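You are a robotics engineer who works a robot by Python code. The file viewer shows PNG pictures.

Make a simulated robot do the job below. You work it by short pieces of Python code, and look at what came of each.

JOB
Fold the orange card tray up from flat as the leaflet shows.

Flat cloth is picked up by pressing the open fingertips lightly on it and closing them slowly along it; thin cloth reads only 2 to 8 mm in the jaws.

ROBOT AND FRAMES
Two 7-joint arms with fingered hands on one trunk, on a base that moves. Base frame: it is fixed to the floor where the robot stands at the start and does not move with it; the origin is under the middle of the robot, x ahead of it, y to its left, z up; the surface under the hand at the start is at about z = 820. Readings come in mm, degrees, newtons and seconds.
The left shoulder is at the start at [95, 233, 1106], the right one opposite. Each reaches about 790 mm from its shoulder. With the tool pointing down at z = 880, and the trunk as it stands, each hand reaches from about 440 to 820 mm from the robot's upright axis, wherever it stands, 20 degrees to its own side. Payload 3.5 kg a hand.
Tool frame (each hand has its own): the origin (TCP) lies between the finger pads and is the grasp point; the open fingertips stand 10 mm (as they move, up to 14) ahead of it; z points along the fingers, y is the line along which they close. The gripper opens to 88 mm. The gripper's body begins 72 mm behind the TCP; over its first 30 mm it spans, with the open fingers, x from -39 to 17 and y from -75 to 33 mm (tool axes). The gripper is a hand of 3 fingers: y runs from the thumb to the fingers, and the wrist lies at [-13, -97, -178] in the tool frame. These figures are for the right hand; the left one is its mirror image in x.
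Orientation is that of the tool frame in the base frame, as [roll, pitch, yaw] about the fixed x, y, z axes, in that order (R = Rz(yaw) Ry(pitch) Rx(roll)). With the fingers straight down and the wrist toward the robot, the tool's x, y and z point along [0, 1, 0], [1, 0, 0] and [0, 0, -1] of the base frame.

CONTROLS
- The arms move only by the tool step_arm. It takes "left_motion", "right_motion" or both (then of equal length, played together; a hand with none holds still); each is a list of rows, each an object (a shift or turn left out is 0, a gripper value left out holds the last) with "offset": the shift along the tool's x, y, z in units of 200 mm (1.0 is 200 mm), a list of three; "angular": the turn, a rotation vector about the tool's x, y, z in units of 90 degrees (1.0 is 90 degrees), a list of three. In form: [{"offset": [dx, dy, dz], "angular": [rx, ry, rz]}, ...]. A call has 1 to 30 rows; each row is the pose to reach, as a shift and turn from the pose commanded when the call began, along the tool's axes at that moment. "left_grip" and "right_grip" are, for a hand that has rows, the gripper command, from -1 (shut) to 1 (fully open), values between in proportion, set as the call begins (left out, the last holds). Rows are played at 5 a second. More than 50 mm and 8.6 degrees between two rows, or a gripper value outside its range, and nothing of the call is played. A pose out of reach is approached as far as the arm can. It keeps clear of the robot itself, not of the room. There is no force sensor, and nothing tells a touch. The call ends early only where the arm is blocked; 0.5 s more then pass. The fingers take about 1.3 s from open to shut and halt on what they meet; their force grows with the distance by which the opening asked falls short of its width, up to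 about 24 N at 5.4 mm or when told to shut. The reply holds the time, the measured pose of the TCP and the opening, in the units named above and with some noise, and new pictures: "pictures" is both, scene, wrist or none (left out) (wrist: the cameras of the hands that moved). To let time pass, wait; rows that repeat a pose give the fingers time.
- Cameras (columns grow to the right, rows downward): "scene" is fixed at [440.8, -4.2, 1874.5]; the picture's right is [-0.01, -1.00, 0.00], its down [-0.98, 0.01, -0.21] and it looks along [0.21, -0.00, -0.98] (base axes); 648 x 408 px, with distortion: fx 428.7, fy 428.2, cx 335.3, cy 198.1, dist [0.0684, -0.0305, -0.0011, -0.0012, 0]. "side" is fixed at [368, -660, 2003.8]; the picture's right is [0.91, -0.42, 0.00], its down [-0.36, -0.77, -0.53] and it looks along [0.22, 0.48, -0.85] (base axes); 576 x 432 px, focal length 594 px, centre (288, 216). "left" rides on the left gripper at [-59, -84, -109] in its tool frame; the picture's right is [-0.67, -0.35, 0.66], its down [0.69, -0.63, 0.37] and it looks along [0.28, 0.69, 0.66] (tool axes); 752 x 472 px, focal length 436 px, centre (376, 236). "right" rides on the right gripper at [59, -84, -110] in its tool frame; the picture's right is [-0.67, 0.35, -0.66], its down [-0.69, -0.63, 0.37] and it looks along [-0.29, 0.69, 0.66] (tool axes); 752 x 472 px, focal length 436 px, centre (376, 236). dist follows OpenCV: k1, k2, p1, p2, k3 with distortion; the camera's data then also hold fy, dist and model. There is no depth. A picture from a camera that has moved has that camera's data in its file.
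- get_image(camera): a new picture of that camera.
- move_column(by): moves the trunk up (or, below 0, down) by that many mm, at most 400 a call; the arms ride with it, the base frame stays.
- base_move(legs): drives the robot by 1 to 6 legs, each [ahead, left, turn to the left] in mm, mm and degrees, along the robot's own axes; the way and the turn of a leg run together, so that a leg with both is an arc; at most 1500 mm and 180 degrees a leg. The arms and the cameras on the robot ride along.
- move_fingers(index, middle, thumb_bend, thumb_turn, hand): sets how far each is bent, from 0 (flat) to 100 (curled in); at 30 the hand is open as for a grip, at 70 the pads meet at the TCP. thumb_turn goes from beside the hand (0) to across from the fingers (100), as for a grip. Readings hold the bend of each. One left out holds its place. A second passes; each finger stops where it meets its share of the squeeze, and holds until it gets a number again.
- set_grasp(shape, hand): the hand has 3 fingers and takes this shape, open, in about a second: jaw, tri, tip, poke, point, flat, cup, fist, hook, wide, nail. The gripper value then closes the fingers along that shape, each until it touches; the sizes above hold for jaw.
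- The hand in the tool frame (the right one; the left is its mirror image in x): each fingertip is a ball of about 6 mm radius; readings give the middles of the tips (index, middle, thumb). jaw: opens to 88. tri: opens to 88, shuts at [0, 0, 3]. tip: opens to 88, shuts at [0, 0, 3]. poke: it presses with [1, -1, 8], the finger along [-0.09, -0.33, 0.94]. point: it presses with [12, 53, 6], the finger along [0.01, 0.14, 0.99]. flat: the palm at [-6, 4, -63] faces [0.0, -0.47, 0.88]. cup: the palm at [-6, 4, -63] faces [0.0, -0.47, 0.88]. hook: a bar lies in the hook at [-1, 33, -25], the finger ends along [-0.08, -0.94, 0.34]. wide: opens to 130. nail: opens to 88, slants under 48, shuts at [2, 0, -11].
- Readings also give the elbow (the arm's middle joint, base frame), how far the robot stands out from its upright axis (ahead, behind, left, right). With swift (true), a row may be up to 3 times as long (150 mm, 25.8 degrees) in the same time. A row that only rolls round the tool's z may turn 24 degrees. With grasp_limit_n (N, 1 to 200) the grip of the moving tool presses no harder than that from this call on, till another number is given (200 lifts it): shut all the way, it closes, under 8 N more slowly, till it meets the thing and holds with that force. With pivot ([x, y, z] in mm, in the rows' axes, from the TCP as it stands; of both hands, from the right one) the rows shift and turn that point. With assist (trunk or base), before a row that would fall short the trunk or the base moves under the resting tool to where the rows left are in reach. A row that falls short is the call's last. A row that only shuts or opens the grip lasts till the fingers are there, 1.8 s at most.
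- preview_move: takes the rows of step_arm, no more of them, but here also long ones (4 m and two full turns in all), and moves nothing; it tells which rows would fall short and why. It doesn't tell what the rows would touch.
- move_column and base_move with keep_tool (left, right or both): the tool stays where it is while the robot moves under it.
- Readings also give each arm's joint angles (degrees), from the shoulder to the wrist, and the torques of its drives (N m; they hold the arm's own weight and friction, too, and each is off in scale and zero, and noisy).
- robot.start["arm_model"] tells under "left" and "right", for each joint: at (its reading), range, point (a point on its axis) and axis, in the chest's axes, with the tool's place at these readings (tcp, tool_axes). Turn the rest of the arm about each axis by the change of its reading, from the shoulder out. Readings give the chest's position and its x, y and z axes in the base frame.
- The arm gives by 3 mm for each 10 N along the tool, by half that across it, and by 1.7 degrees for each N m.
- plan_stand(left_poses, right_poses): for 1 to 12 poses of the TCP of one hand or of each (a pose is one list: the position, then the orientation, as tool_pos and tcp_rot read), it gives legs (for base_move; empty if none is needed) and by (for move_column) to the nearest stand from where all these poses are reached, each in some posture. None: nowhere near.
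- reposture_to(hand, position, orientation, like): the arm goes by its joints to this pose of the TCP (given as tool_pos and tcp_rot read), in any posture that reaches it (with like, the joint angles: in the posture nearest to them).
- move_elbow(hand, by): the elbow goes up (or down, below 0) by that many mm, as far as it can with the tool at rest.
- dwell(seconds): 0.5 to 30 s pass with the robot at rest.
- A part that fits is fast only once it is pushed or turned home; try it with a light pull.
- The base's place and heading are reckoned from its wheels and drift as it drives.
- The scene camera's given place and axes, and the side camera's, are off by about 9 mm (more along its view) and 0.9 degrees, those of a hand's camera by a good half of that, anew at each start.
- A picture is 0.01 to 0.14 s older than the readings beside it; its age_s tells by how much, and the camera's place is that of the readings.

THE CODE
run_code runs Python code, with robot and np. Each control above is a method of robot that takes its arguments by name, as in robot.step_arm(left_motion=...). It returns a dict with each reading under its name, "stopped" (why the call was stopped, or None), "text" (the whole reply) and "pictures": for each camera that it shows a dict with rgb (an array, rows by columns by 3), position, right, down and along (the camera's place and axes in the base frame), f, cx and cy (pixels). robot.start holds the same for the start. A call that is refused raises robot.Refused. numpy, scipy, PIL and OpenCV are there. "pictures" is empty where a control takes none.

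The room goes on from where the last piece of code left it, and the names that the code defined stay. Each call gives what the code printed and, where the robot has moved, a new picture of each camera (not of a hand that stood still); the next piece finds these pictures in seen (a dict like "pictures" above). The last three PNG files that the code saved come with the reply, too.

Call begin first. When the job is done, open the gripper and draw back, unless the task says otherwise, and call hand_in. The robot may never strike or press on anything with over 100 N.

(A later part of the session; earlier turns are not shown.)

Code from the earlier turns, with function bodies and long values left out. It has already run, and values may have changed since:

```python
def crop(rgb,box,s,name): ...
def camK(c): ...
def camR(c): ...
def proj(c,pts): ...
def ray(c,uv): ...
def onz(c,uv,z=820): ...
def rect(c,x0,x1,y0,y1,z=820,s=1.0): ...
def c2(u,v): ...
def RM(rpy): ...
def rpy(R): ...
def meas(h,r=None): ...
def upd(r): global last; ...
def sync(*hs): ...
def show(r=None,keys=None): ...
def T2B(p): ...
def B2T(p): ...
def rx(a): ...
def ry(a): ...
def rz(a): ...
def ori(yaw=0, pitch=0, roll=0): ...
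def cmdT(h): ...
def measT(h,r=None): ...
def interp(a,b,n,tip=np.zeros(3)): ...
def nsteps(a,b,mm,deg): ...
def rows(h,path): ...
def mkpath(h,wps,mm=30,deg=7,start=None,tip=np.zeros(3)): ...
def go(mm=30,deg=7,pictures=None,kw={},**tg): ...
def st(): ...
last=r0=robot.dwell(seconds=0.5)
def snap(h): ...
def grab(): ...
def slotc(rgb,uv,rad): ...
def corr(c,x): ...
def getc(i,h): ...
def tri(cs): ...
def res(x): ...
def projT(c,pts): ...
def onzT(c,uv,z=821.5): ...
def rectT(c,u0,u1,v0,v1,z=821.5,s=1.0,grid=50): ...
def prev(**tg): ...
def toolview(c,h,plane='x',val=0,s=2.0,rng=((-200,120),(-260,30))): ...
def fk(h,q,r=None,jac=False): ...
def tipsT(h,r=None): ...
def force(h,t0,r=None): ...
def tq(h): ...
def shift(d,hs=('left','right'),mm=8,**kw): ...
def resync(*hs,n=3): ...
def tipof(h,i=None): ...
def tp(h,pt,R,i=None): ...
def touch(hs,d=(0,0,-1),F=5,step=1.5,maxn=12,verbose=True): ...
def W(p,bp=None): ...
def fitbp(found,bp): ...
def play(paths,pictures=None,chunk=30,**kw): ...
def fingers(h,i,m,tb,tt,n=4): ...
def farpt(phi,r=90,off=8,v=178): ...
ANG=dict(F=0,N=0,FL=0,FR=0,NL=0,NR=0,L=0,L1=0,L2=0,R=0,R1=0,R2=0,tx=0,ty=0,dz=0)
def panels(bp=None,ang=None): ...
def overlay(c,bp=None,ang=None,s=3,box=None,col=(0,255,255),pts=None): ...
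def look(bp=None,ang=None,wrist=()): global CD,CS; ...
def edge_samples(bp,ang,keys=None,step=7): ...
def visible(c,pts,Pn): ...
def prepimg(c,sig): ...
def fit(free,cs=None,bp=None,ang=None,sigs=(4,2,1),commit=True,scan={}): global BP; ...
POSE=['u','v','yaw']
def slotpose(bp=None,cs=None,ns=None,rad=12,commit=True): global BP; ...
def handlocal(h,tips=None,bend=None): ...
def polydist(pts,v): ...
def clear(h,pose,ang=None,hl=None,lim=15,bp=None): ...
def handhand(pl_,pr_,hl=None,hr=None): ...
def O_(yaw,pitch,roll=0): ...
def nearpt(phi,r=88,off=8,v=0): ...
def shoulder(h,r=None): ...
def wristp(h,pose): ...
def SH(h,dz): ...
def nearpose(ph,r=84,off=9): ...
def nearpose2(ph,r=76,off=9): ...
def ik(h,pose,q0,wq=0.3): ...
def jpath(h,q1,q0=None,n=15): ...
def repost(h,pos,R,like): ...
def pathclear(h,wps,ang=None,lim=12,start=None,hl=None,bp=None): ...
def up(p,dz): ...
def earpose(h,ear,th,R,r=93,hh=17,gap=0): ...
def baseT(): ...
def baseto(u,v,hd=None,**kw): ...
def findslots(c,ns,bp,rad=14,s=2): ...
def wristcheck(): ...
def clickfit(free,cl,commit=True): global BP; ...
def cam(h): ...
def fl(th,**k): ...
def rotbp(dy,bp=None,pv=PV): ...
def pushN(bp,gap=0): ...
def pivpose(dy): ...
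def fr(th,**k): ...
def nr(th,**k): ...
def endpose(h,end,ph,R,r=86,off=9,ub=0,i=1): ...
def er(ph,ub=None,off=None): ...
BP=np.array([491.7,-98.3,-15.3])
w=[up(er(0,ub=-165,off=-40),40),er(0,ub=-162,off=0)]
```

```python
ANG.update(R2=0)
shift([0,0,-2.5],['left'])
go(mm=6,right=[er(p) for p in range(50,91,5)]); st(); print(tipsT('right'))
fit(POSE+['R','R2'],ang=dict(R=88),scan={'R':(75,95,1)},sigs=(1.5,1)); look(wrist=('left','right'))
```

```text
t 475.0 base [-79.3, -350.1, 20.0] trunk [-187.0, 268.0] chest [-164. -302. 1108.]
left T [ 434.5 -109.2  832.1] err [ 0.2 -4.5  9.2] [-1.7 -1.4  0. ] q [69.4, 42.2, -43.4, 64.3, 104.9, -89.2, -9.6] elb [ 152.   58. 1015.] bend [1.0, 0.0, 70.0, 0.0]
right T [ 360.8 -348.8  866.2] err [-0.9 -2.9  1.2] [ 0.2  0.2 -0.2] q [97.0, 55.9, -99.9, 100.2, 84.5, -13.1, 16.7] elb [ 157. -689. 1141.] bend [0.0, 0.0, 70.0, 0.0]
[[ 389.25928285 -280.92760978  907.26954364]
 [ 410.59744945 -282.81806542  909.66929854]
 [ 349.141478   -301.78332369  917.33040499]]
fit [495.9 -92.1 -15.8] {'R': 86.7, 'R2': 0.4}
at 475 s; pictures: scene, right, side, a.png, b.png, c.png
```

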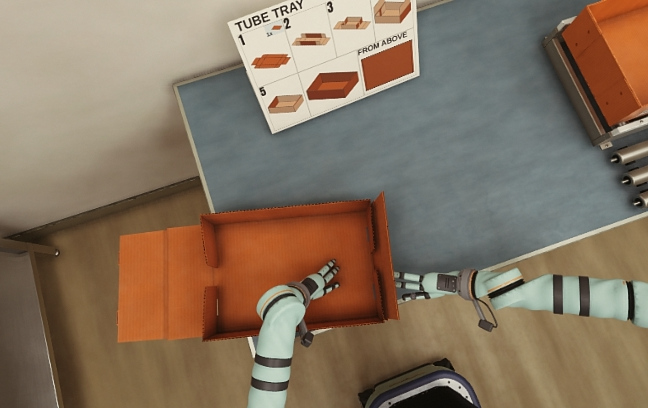

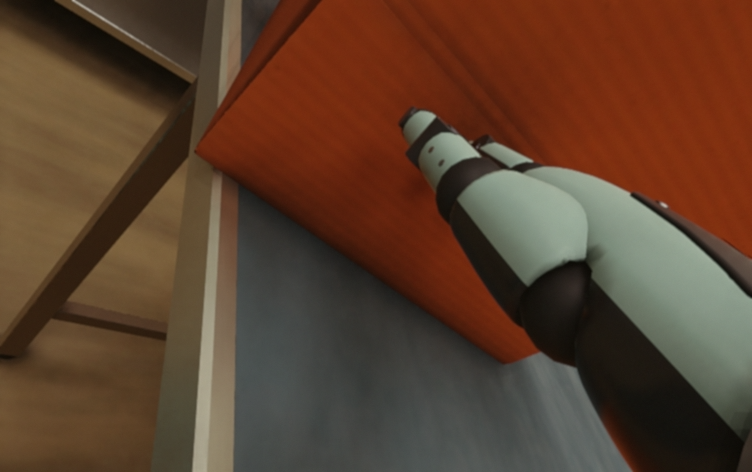

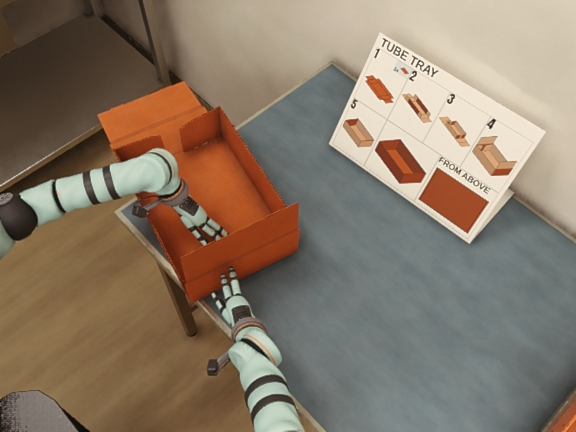

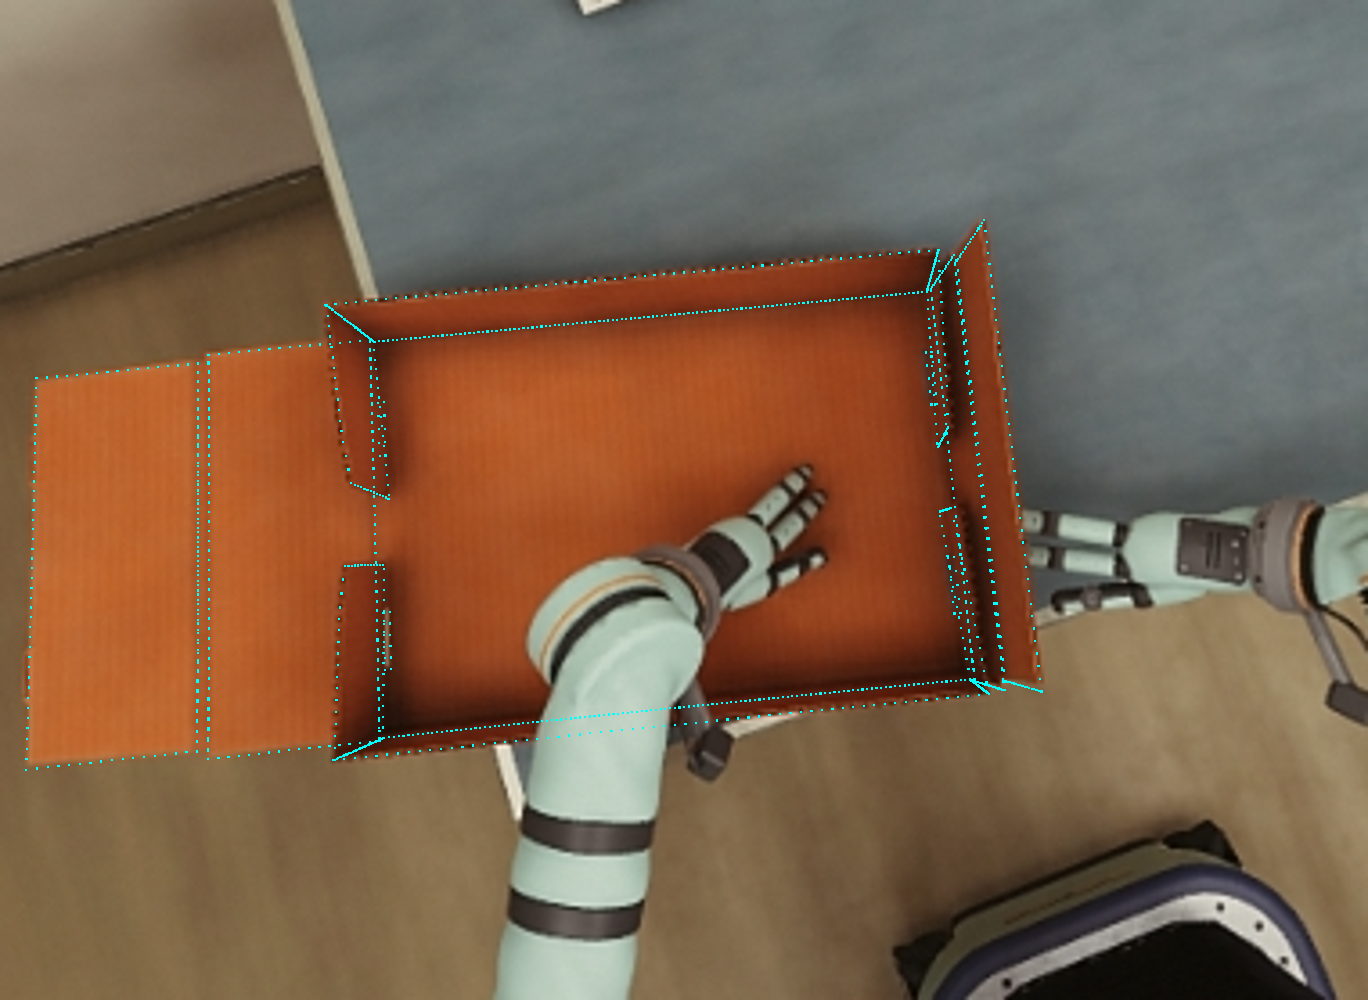

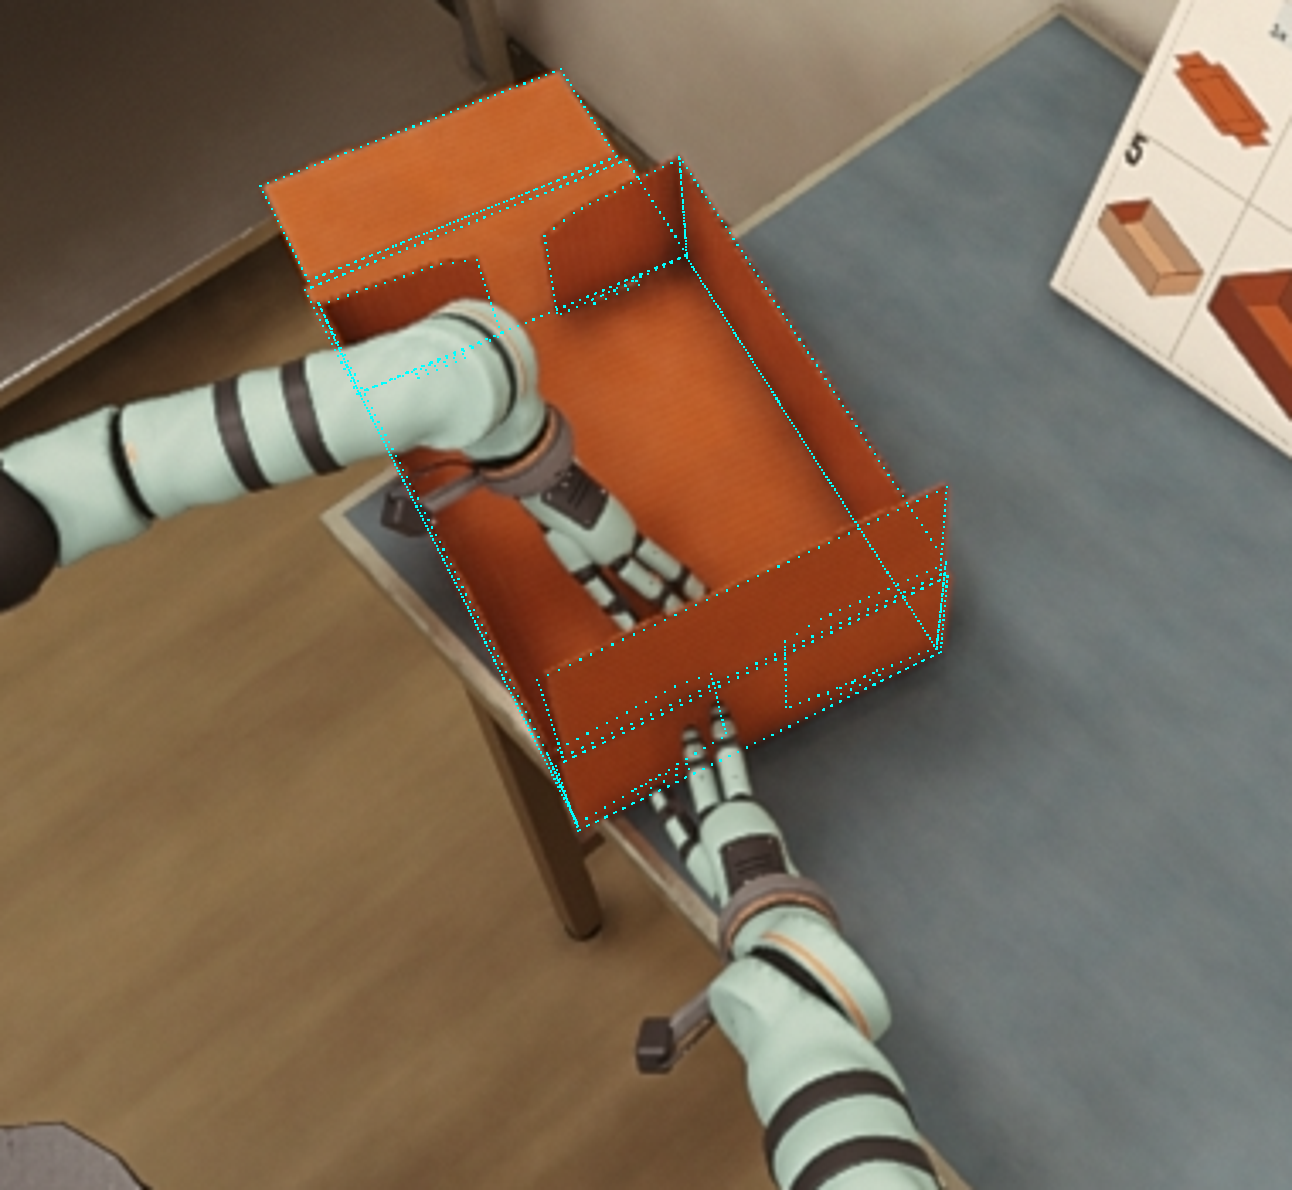

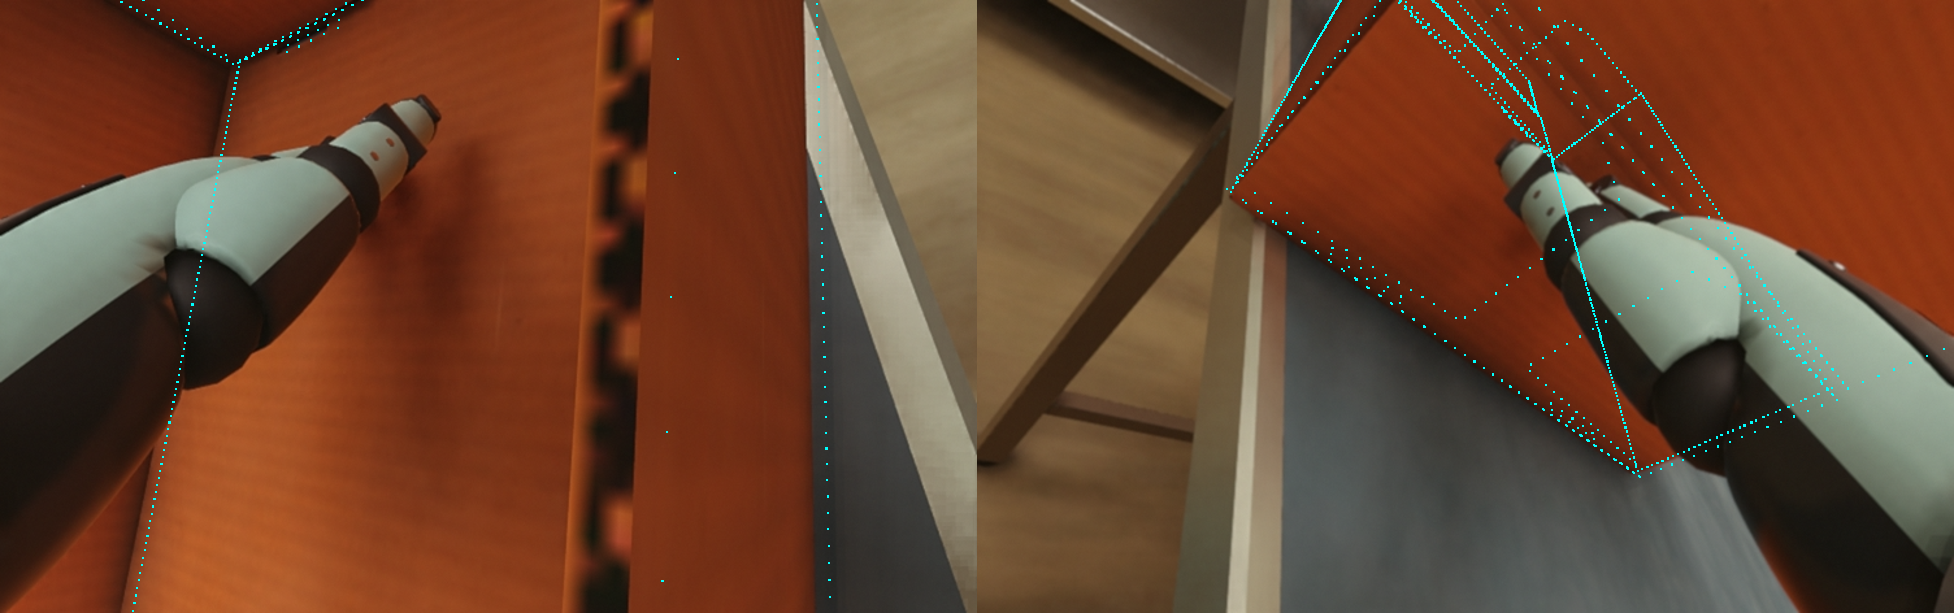

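```python
import inspect
st()
print(BP, ANG)
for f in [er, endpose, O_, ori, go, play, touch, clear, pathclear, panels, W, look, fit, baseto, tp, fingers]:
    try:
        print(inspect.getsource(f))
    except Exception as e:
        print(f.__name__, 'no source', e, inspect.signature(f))
```

```text
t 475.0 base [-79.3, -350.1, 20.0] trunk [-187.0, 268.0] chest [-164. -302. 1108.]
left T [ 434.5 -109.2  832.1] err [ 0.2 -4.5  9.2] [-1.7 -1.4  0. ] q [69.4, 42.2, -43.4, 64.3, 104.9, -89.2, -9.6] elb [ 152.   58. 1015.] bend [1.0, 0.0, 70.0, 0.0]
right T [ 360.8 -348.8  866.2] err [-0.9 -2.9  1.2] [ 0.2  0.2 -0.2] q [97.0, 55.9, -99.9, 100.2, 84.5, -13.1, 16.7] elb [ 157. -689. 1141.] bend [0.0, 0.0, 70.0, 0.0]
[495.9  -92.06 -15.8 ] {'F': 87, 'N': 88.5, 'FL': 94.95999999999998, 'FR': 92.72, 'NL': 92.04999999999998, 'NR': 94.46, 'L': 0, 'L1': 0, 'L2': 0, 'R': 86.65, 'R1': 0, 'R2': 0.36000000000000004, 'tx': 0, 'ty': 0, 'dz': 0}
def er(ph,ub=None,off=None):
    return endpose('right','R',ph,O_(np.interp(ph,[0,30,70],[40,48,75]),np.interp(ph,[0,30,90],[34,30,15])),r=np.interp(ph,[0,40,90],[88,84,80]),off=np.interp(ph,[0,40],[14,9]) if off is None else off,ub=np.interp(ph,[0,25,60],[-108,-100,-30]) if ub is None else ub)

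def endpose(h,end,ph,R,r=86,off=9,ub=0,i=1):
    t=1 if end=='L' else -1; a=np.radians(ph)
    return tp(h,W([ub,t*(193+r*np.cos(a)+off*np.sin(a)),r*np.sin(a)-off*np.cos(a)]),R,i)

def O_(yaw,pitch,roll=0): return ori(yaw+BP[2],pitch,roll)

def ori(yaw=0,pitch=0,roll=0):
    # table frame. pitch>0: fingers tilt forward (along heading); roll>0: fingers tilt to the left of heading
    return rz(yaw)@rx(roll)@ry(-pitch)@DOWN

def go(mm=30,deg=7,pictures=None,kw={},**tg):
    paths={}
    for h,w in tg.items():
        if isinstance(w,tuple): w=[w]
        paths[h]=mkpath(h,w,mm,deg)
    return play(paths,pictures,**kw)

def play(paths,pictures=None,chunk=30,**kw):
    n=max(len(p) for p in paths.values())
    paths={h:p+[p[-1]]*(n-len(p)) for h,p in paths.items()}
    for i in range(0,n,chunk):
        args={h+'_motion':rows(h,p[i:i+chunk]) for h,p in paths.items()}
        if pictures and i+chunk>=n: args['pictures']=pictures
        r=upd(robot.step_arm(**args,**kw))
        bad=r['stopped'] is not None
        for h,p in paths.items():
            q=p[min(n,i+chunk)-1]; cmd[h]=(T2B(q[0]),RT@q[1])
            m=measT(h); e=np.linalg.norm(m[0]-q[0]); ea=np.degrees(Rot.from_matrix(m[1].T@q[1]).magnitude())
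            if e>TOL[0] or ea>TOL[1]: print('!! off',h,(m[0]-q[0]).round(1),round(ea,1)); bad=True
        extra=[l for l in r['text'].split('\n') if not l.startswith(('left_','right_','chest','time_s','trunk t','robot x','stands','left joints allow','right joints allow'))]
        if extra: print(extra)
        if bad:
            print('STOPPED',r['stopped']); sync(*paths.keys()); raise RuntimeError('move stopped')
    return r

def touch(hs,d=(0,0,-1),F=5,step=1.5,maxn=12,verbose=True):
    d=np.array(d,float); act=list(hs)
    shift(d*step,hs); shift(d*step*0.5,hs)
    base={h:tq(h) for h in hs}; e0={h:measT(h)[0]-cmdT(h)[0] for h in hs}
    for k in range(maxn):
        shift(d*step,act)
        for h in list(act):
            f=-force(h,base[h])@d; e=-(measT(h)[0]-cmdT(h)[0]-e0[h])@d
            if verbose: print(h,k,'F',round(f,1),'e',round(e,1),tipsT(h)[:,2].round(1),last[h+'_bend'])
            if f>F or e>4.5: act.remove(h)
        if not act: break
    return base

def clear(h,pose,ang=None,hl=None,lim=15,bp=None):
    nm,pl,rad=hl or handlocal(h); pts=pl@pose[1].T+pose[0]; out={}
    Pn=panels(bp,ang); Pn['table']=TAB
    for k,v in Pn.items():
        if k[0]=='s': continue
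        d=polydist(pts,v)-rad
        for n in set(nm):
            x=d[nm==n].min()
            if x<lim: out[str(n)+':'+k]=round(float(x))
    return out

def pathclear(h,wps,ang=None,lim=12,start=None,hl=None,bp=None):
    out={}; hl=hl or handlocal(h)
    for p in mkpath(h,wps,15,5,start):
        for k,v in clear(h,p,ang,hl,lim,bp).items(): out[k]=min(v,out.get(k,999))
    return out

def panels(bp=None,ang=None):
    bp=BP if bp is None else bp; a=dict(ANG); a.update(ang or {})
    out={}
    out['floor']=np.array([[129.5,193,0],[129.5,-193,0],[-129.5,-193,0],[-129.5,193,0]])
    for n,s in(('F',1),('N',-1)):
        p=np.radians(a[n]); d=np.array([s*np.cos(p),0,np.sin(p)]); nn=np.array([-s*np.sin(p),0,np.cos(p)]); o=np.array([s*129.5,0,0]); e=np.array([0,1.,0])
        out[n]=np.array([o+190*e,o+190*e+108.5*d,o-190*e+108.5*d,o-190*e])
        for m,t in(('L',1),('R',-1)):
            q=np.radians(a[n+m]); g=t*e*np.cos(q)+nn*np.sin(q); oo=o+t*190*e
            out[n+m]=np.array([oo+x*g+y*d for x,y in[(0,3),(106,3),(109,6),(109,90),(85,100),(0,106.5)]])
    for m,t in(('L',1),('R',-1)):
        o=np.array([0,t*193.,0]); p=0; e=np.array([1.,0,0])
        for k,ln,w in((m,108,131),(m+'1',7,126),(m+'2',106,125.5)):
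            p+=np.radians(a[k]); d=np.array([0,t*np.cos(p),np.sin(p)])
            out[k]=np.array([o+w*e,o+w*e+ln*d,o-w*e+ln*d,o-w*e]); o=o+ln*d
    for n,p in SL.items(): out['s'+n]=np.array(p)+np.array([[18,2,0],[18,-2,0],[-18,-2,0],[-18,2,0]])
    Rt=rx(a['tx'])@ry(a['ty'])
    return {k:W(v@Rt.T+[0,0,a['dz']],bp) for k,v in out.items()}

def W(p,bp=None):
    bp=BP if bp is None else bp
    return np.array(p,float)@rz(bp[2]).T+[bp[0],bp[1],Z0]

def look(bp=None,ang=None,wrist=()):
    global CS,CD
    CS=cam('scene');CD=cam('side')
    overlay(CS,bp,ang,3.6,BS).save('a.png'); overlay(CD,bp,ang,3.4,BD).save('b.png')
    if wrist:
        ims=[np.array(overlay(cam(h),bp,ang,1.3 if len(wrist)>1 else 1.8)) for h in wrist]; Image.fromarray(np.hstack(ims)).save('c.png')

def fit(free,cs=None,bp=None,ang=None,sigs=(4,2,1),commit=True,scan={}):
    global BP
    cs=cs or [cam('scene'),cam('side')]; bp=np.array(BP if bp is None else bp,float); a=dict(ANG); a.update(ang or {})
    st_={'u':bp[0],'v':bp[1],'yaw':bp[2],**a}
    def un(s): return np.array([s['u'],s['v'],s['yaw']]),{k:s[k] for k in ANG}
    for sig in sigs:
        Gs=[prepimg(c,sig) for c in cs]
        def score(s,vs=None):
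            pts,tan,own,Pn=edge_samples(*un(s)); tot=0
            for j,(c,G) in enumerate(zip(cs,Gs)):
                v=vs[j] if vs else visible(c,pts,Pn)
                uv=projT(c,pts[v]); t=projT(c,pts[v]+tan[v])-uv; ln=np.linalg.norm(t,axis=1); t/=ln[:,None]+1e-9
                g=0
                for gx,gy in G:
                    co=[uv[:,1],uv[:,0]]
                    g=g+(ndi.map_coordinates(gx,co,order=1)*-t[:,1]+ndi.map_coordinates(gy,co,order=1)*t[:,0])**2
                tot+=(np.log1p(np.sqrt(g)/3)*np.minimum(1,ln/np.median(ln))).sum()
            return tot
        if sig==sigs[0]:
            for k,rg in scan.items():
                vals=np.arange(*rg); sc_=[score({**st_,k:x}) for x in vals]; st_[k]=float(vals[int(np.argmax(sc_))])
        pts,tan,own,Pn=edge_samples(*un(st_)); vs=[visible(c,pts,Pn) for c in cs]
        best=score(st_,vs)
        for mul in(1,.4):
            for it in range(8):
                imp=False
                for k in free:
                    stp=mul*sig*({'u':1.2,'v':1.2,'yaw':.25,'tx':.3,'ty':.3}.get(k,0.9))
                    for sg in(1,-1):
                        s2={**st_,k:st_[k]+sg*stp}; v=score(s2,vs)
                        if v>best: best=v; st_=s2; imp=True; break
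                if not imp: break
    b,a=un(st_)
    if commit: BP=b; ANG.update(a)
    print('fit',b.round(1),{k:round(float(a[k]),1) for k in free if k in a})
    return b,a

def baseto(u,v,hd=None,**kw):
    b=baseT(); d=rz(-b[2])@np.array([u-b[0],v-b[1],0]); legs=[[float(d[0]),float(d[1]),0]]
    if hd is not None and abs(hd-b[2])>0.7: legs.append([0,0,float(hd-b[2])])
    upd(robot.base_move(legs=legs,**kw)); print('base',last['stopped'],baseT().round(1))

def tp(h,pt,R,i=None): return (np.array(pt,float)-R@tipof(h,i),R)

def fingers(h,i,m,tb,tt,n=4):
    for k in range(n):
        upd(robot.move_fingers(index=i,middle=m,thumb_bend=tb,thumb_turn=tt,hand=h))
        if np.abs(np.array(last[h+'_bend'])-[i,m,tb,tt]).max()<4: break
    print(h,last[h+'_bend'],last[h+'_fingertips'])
at 475 s; pictures: none, as the robot has not moved
```

```python
look(wrist=('left','right'))
```

```text
at 475 s; pictures: a.png, b.png, c.png
```

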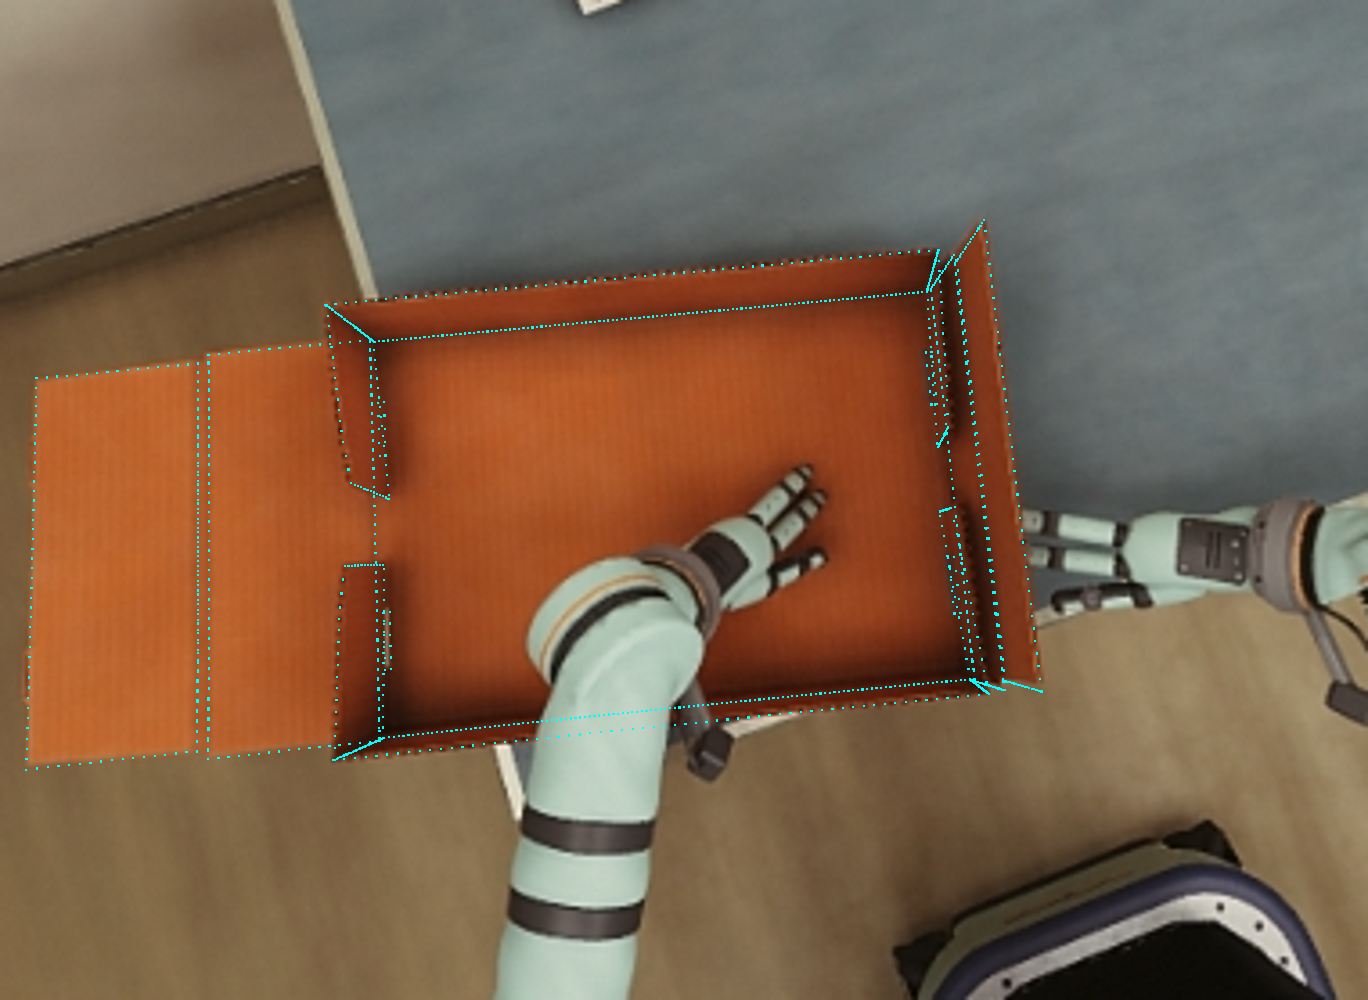

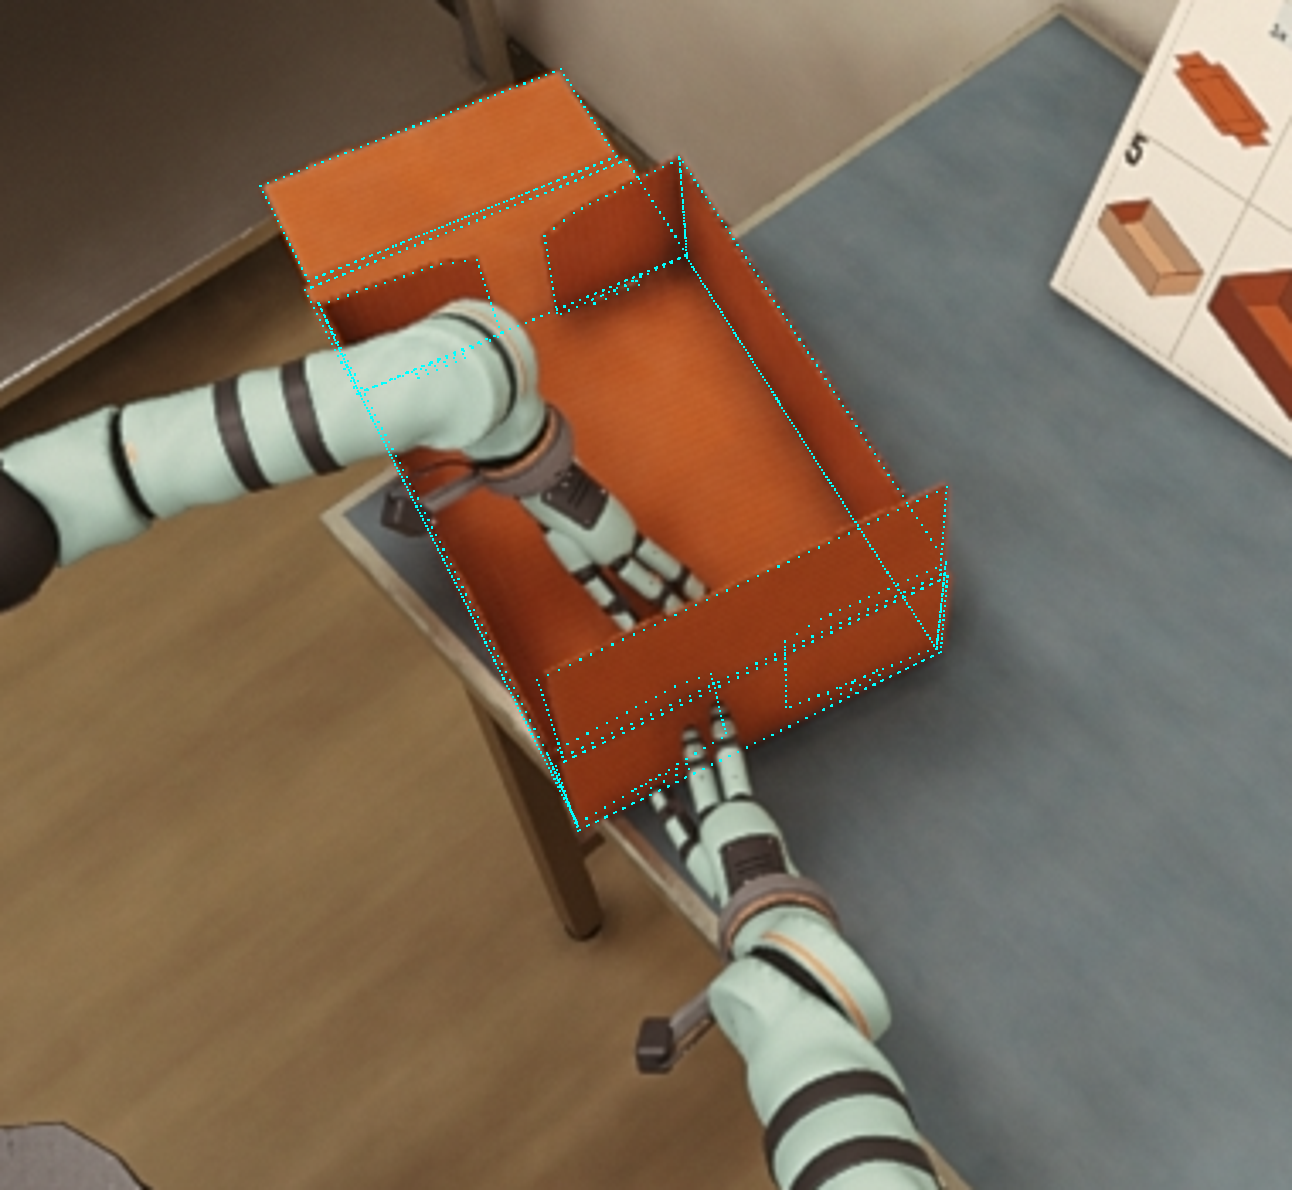

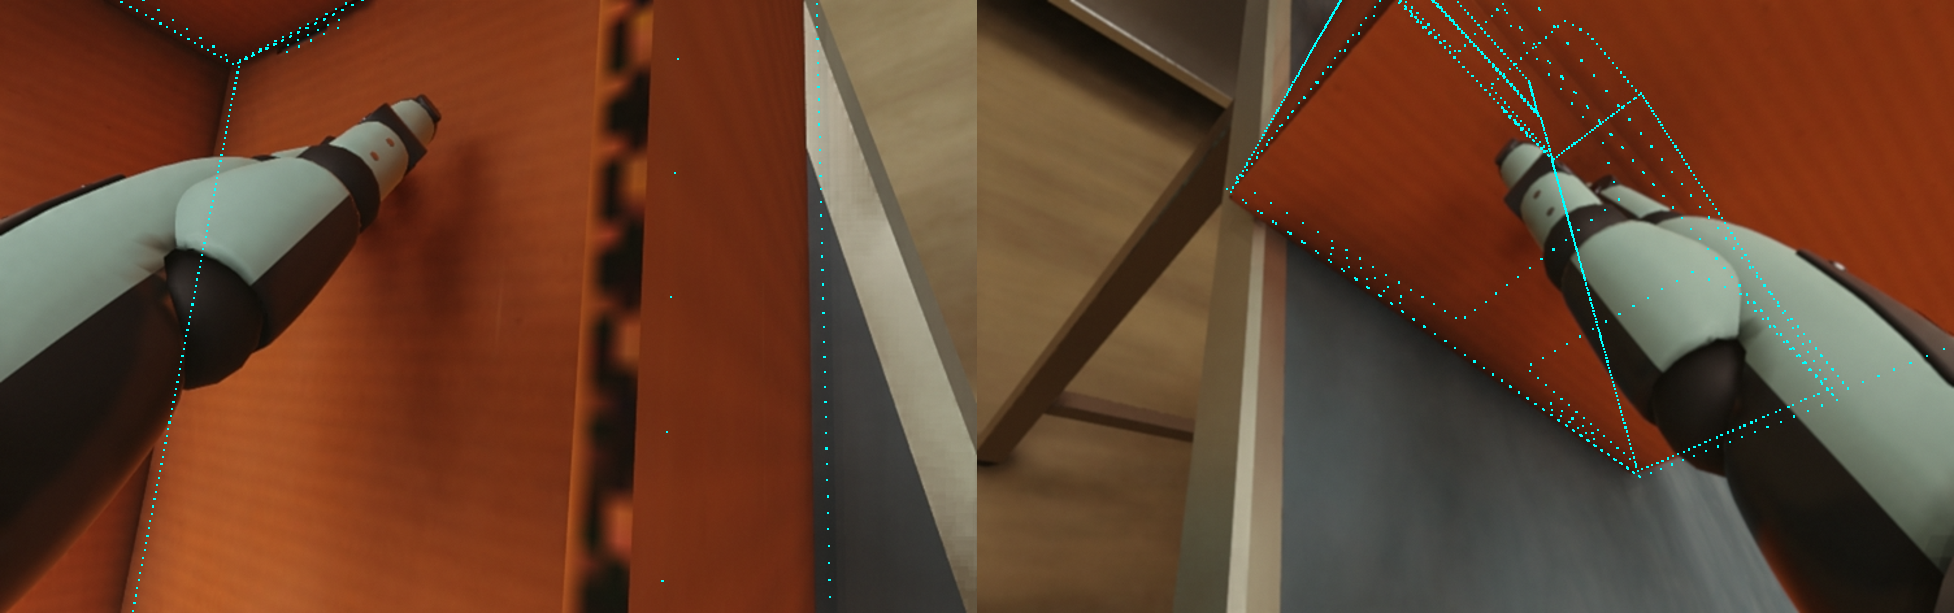

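```python
tR=tq('right')
for ph in (92,94):
    go(right=er(ph),mm=6)
    print(ph, force('right',tR).round(1), (measT('right')[0]-cmdT('right')[0]).round(1), last['right_bend'])
fit(POSE+['R','R2'],sigs=(1.5,1))
look()
```

```text
92 [1.3 0.8 0.4] [-0.8 -2.6  2.7] [0.0, 0.0, 70.0, 0.0]
94 [-0.3 -1.   0.1] [-0.6 -3.4  1.7] [0.0, 2.0, 70.0, 0.0]
fit [495.9 -91.7 -15.8] {'R': 89.9, 'R2': -0.2}
at 477 s; pictures: scene, right, side, a.png, b.png
```

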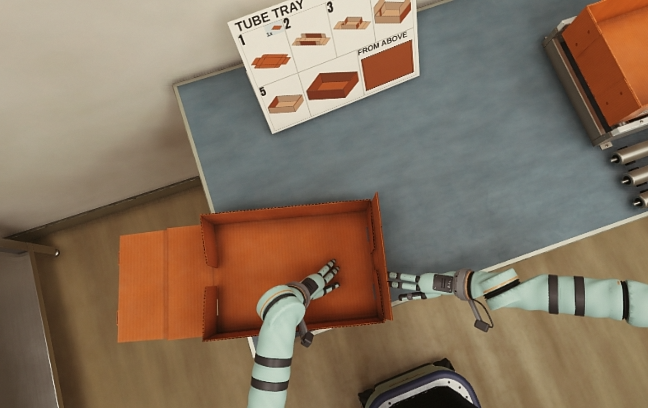

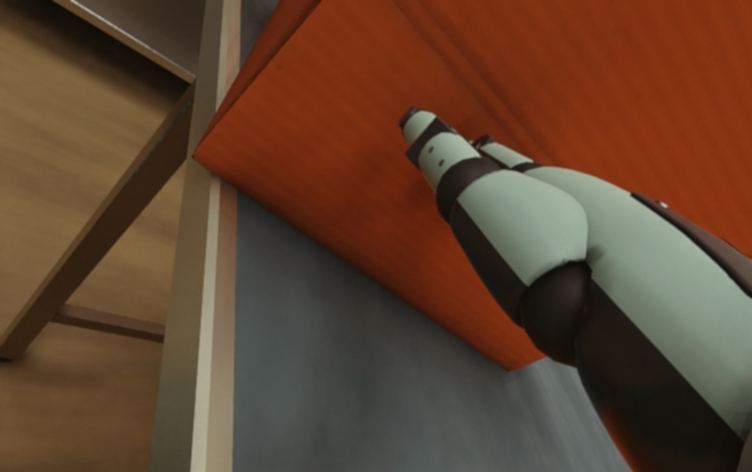

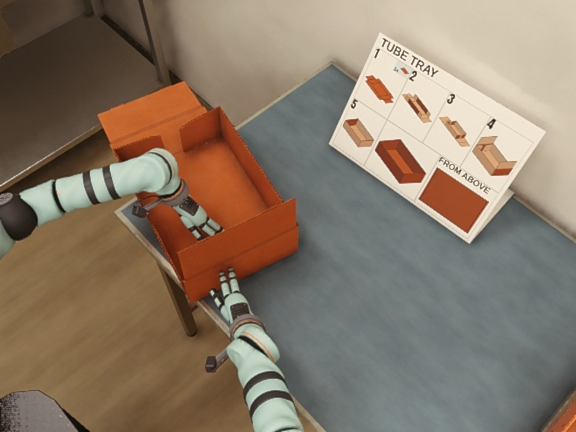

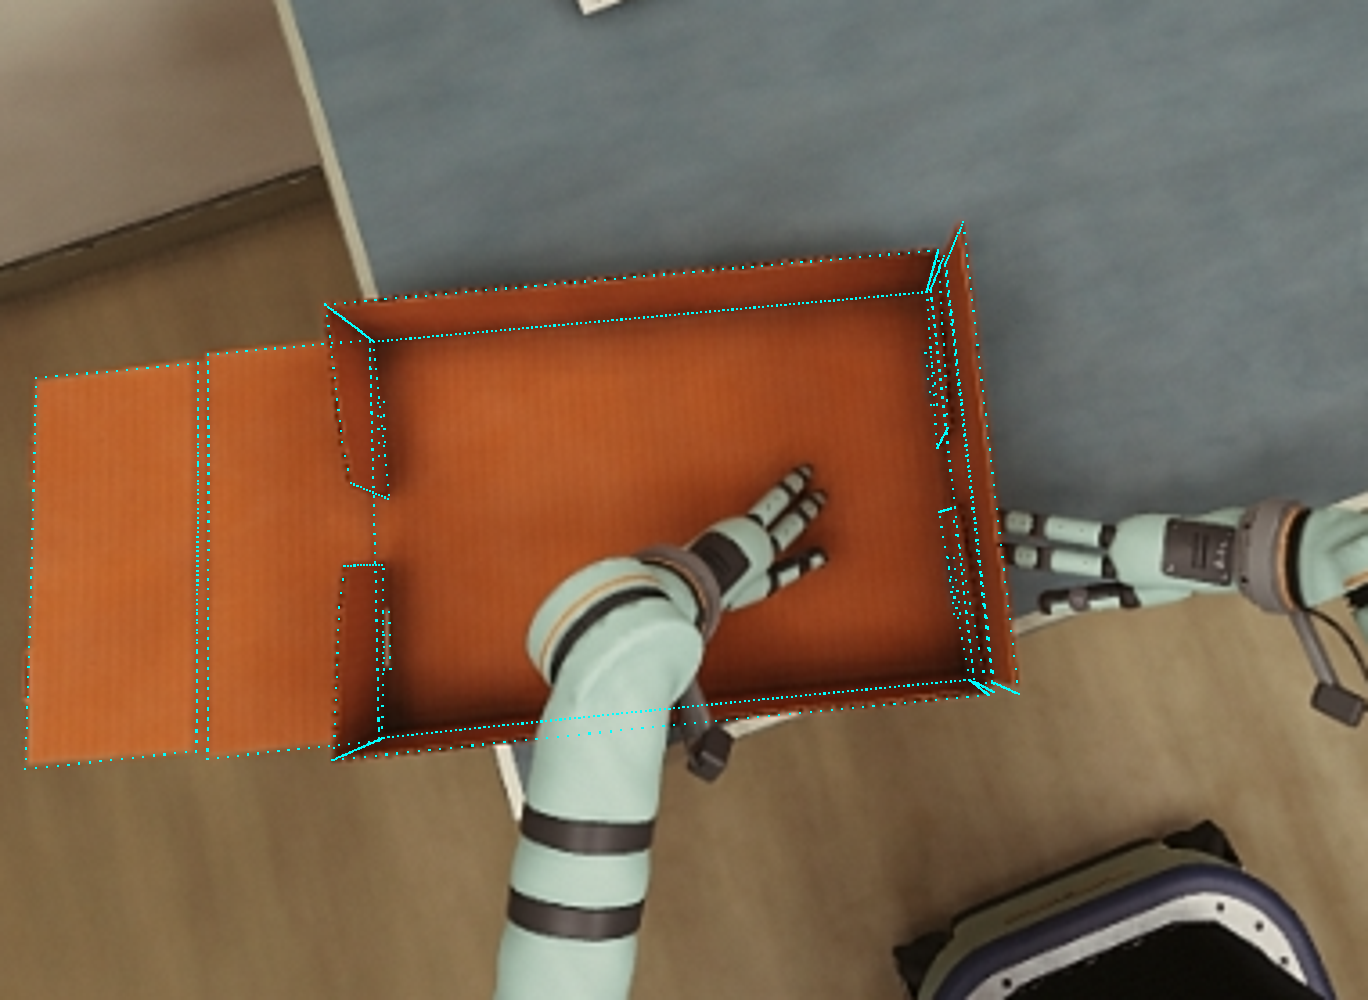

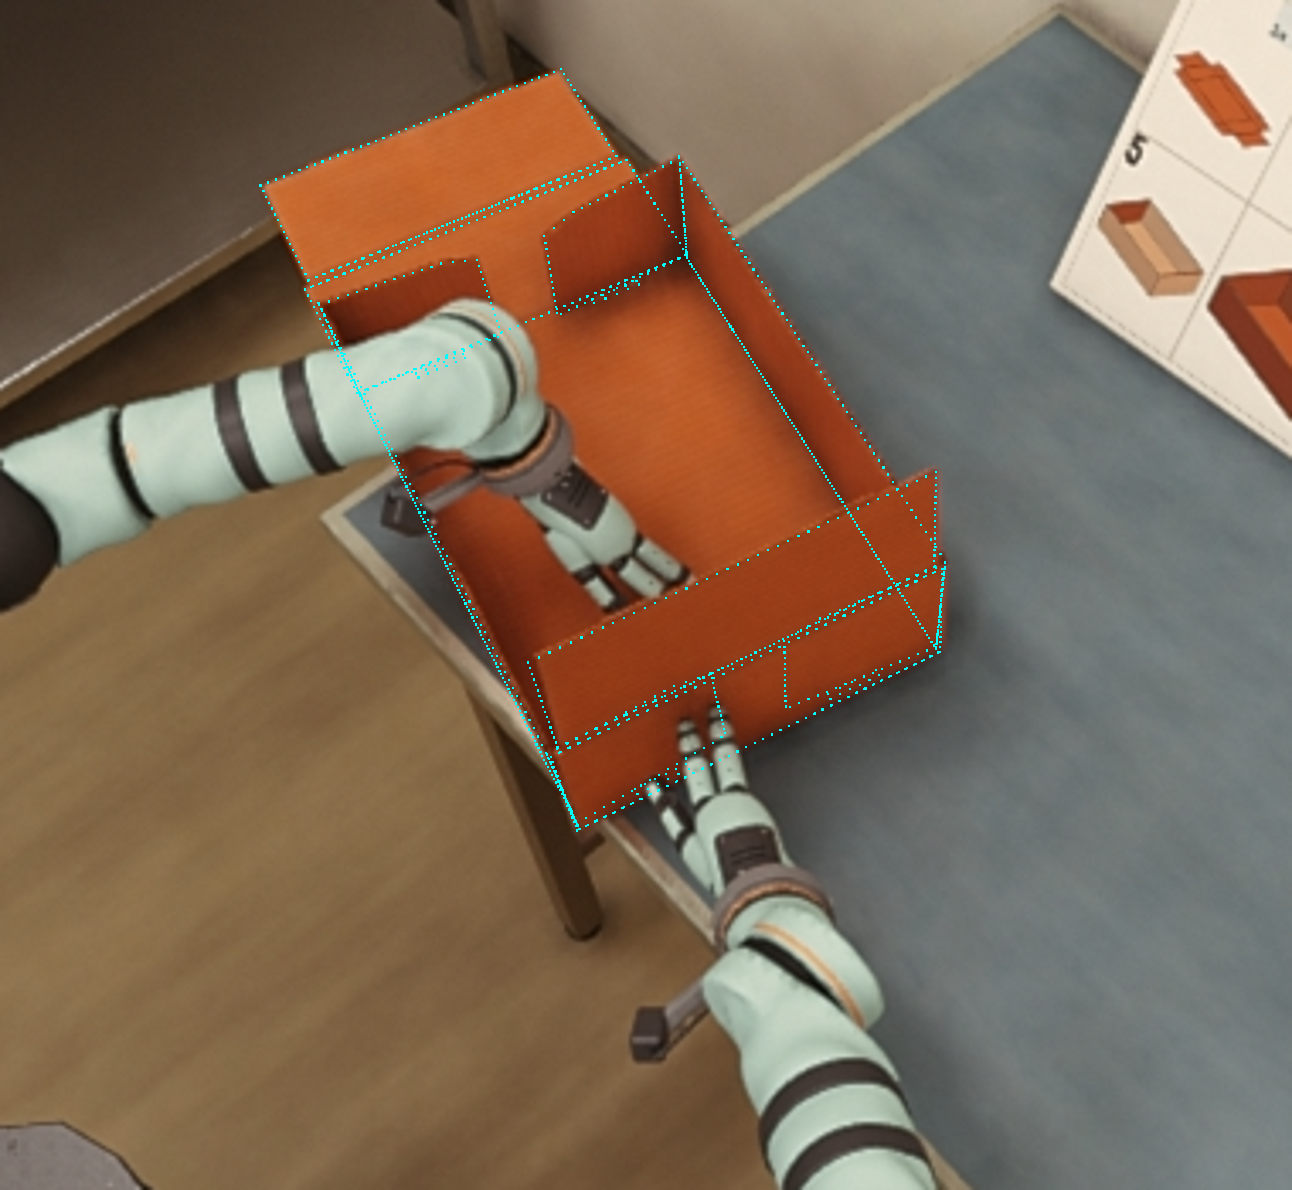

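```python
wp=[er(p) for p in (85,78,70,62,55,48,42)]
for p,w in zip((85,78,70,62,55,48,42),wp): print(p,clear('right',w,{'R':max(p,50)},lim=10))
print(prev(right=wp))
go(right=wp,mm=12)
fit(POSE+['R'],ang={'R':50},scan={'R':(35,75,1.5)},sigs=(2,1))
look(); st()
```

```text
85 {'fing:R': 3}
78 {'fing:R': 3}
70 {'fing:R': 3}
62 {'fing:R': 1}
55 {'fing:R': 0, 'fing:R1': 9}
48 {'fing:R': 1, 'fing:R1': 9}
42 {'fing:R': 9}
['every row is in reach']
True
fit [495.7 -92.9 -15.8] {'R': 62.4}
t 478.9 base [-79.3, -350.1, 20.0] trunk [-187.0, 268.0] chest [-165. -302. 1106.]
left T [ 434.2 -109.1  832.1] err [-0.  -4.4  9.2] [-1.7 -1.4  0. ] q [69.4, 42.1, -43.4, 64.1, 105.0, -89.2, -9.8] elb [ 151.   61. 1016.] bend [1.0, 0.0, 70.0, 0.0]
right T [ 297.5 -365.   820.8] err [-3.3 -1.1  1.7] [-0.   0.4 -0. ] q [43.3, 51.7, -53.2, 120.9, 25.5, -45.4, 59.8] elb [  48. -738.  942.] bend [0.0, 0.0, 70.0, 0.0]
at 479 s; pictures: scene, right, side, a.png, b.png
```

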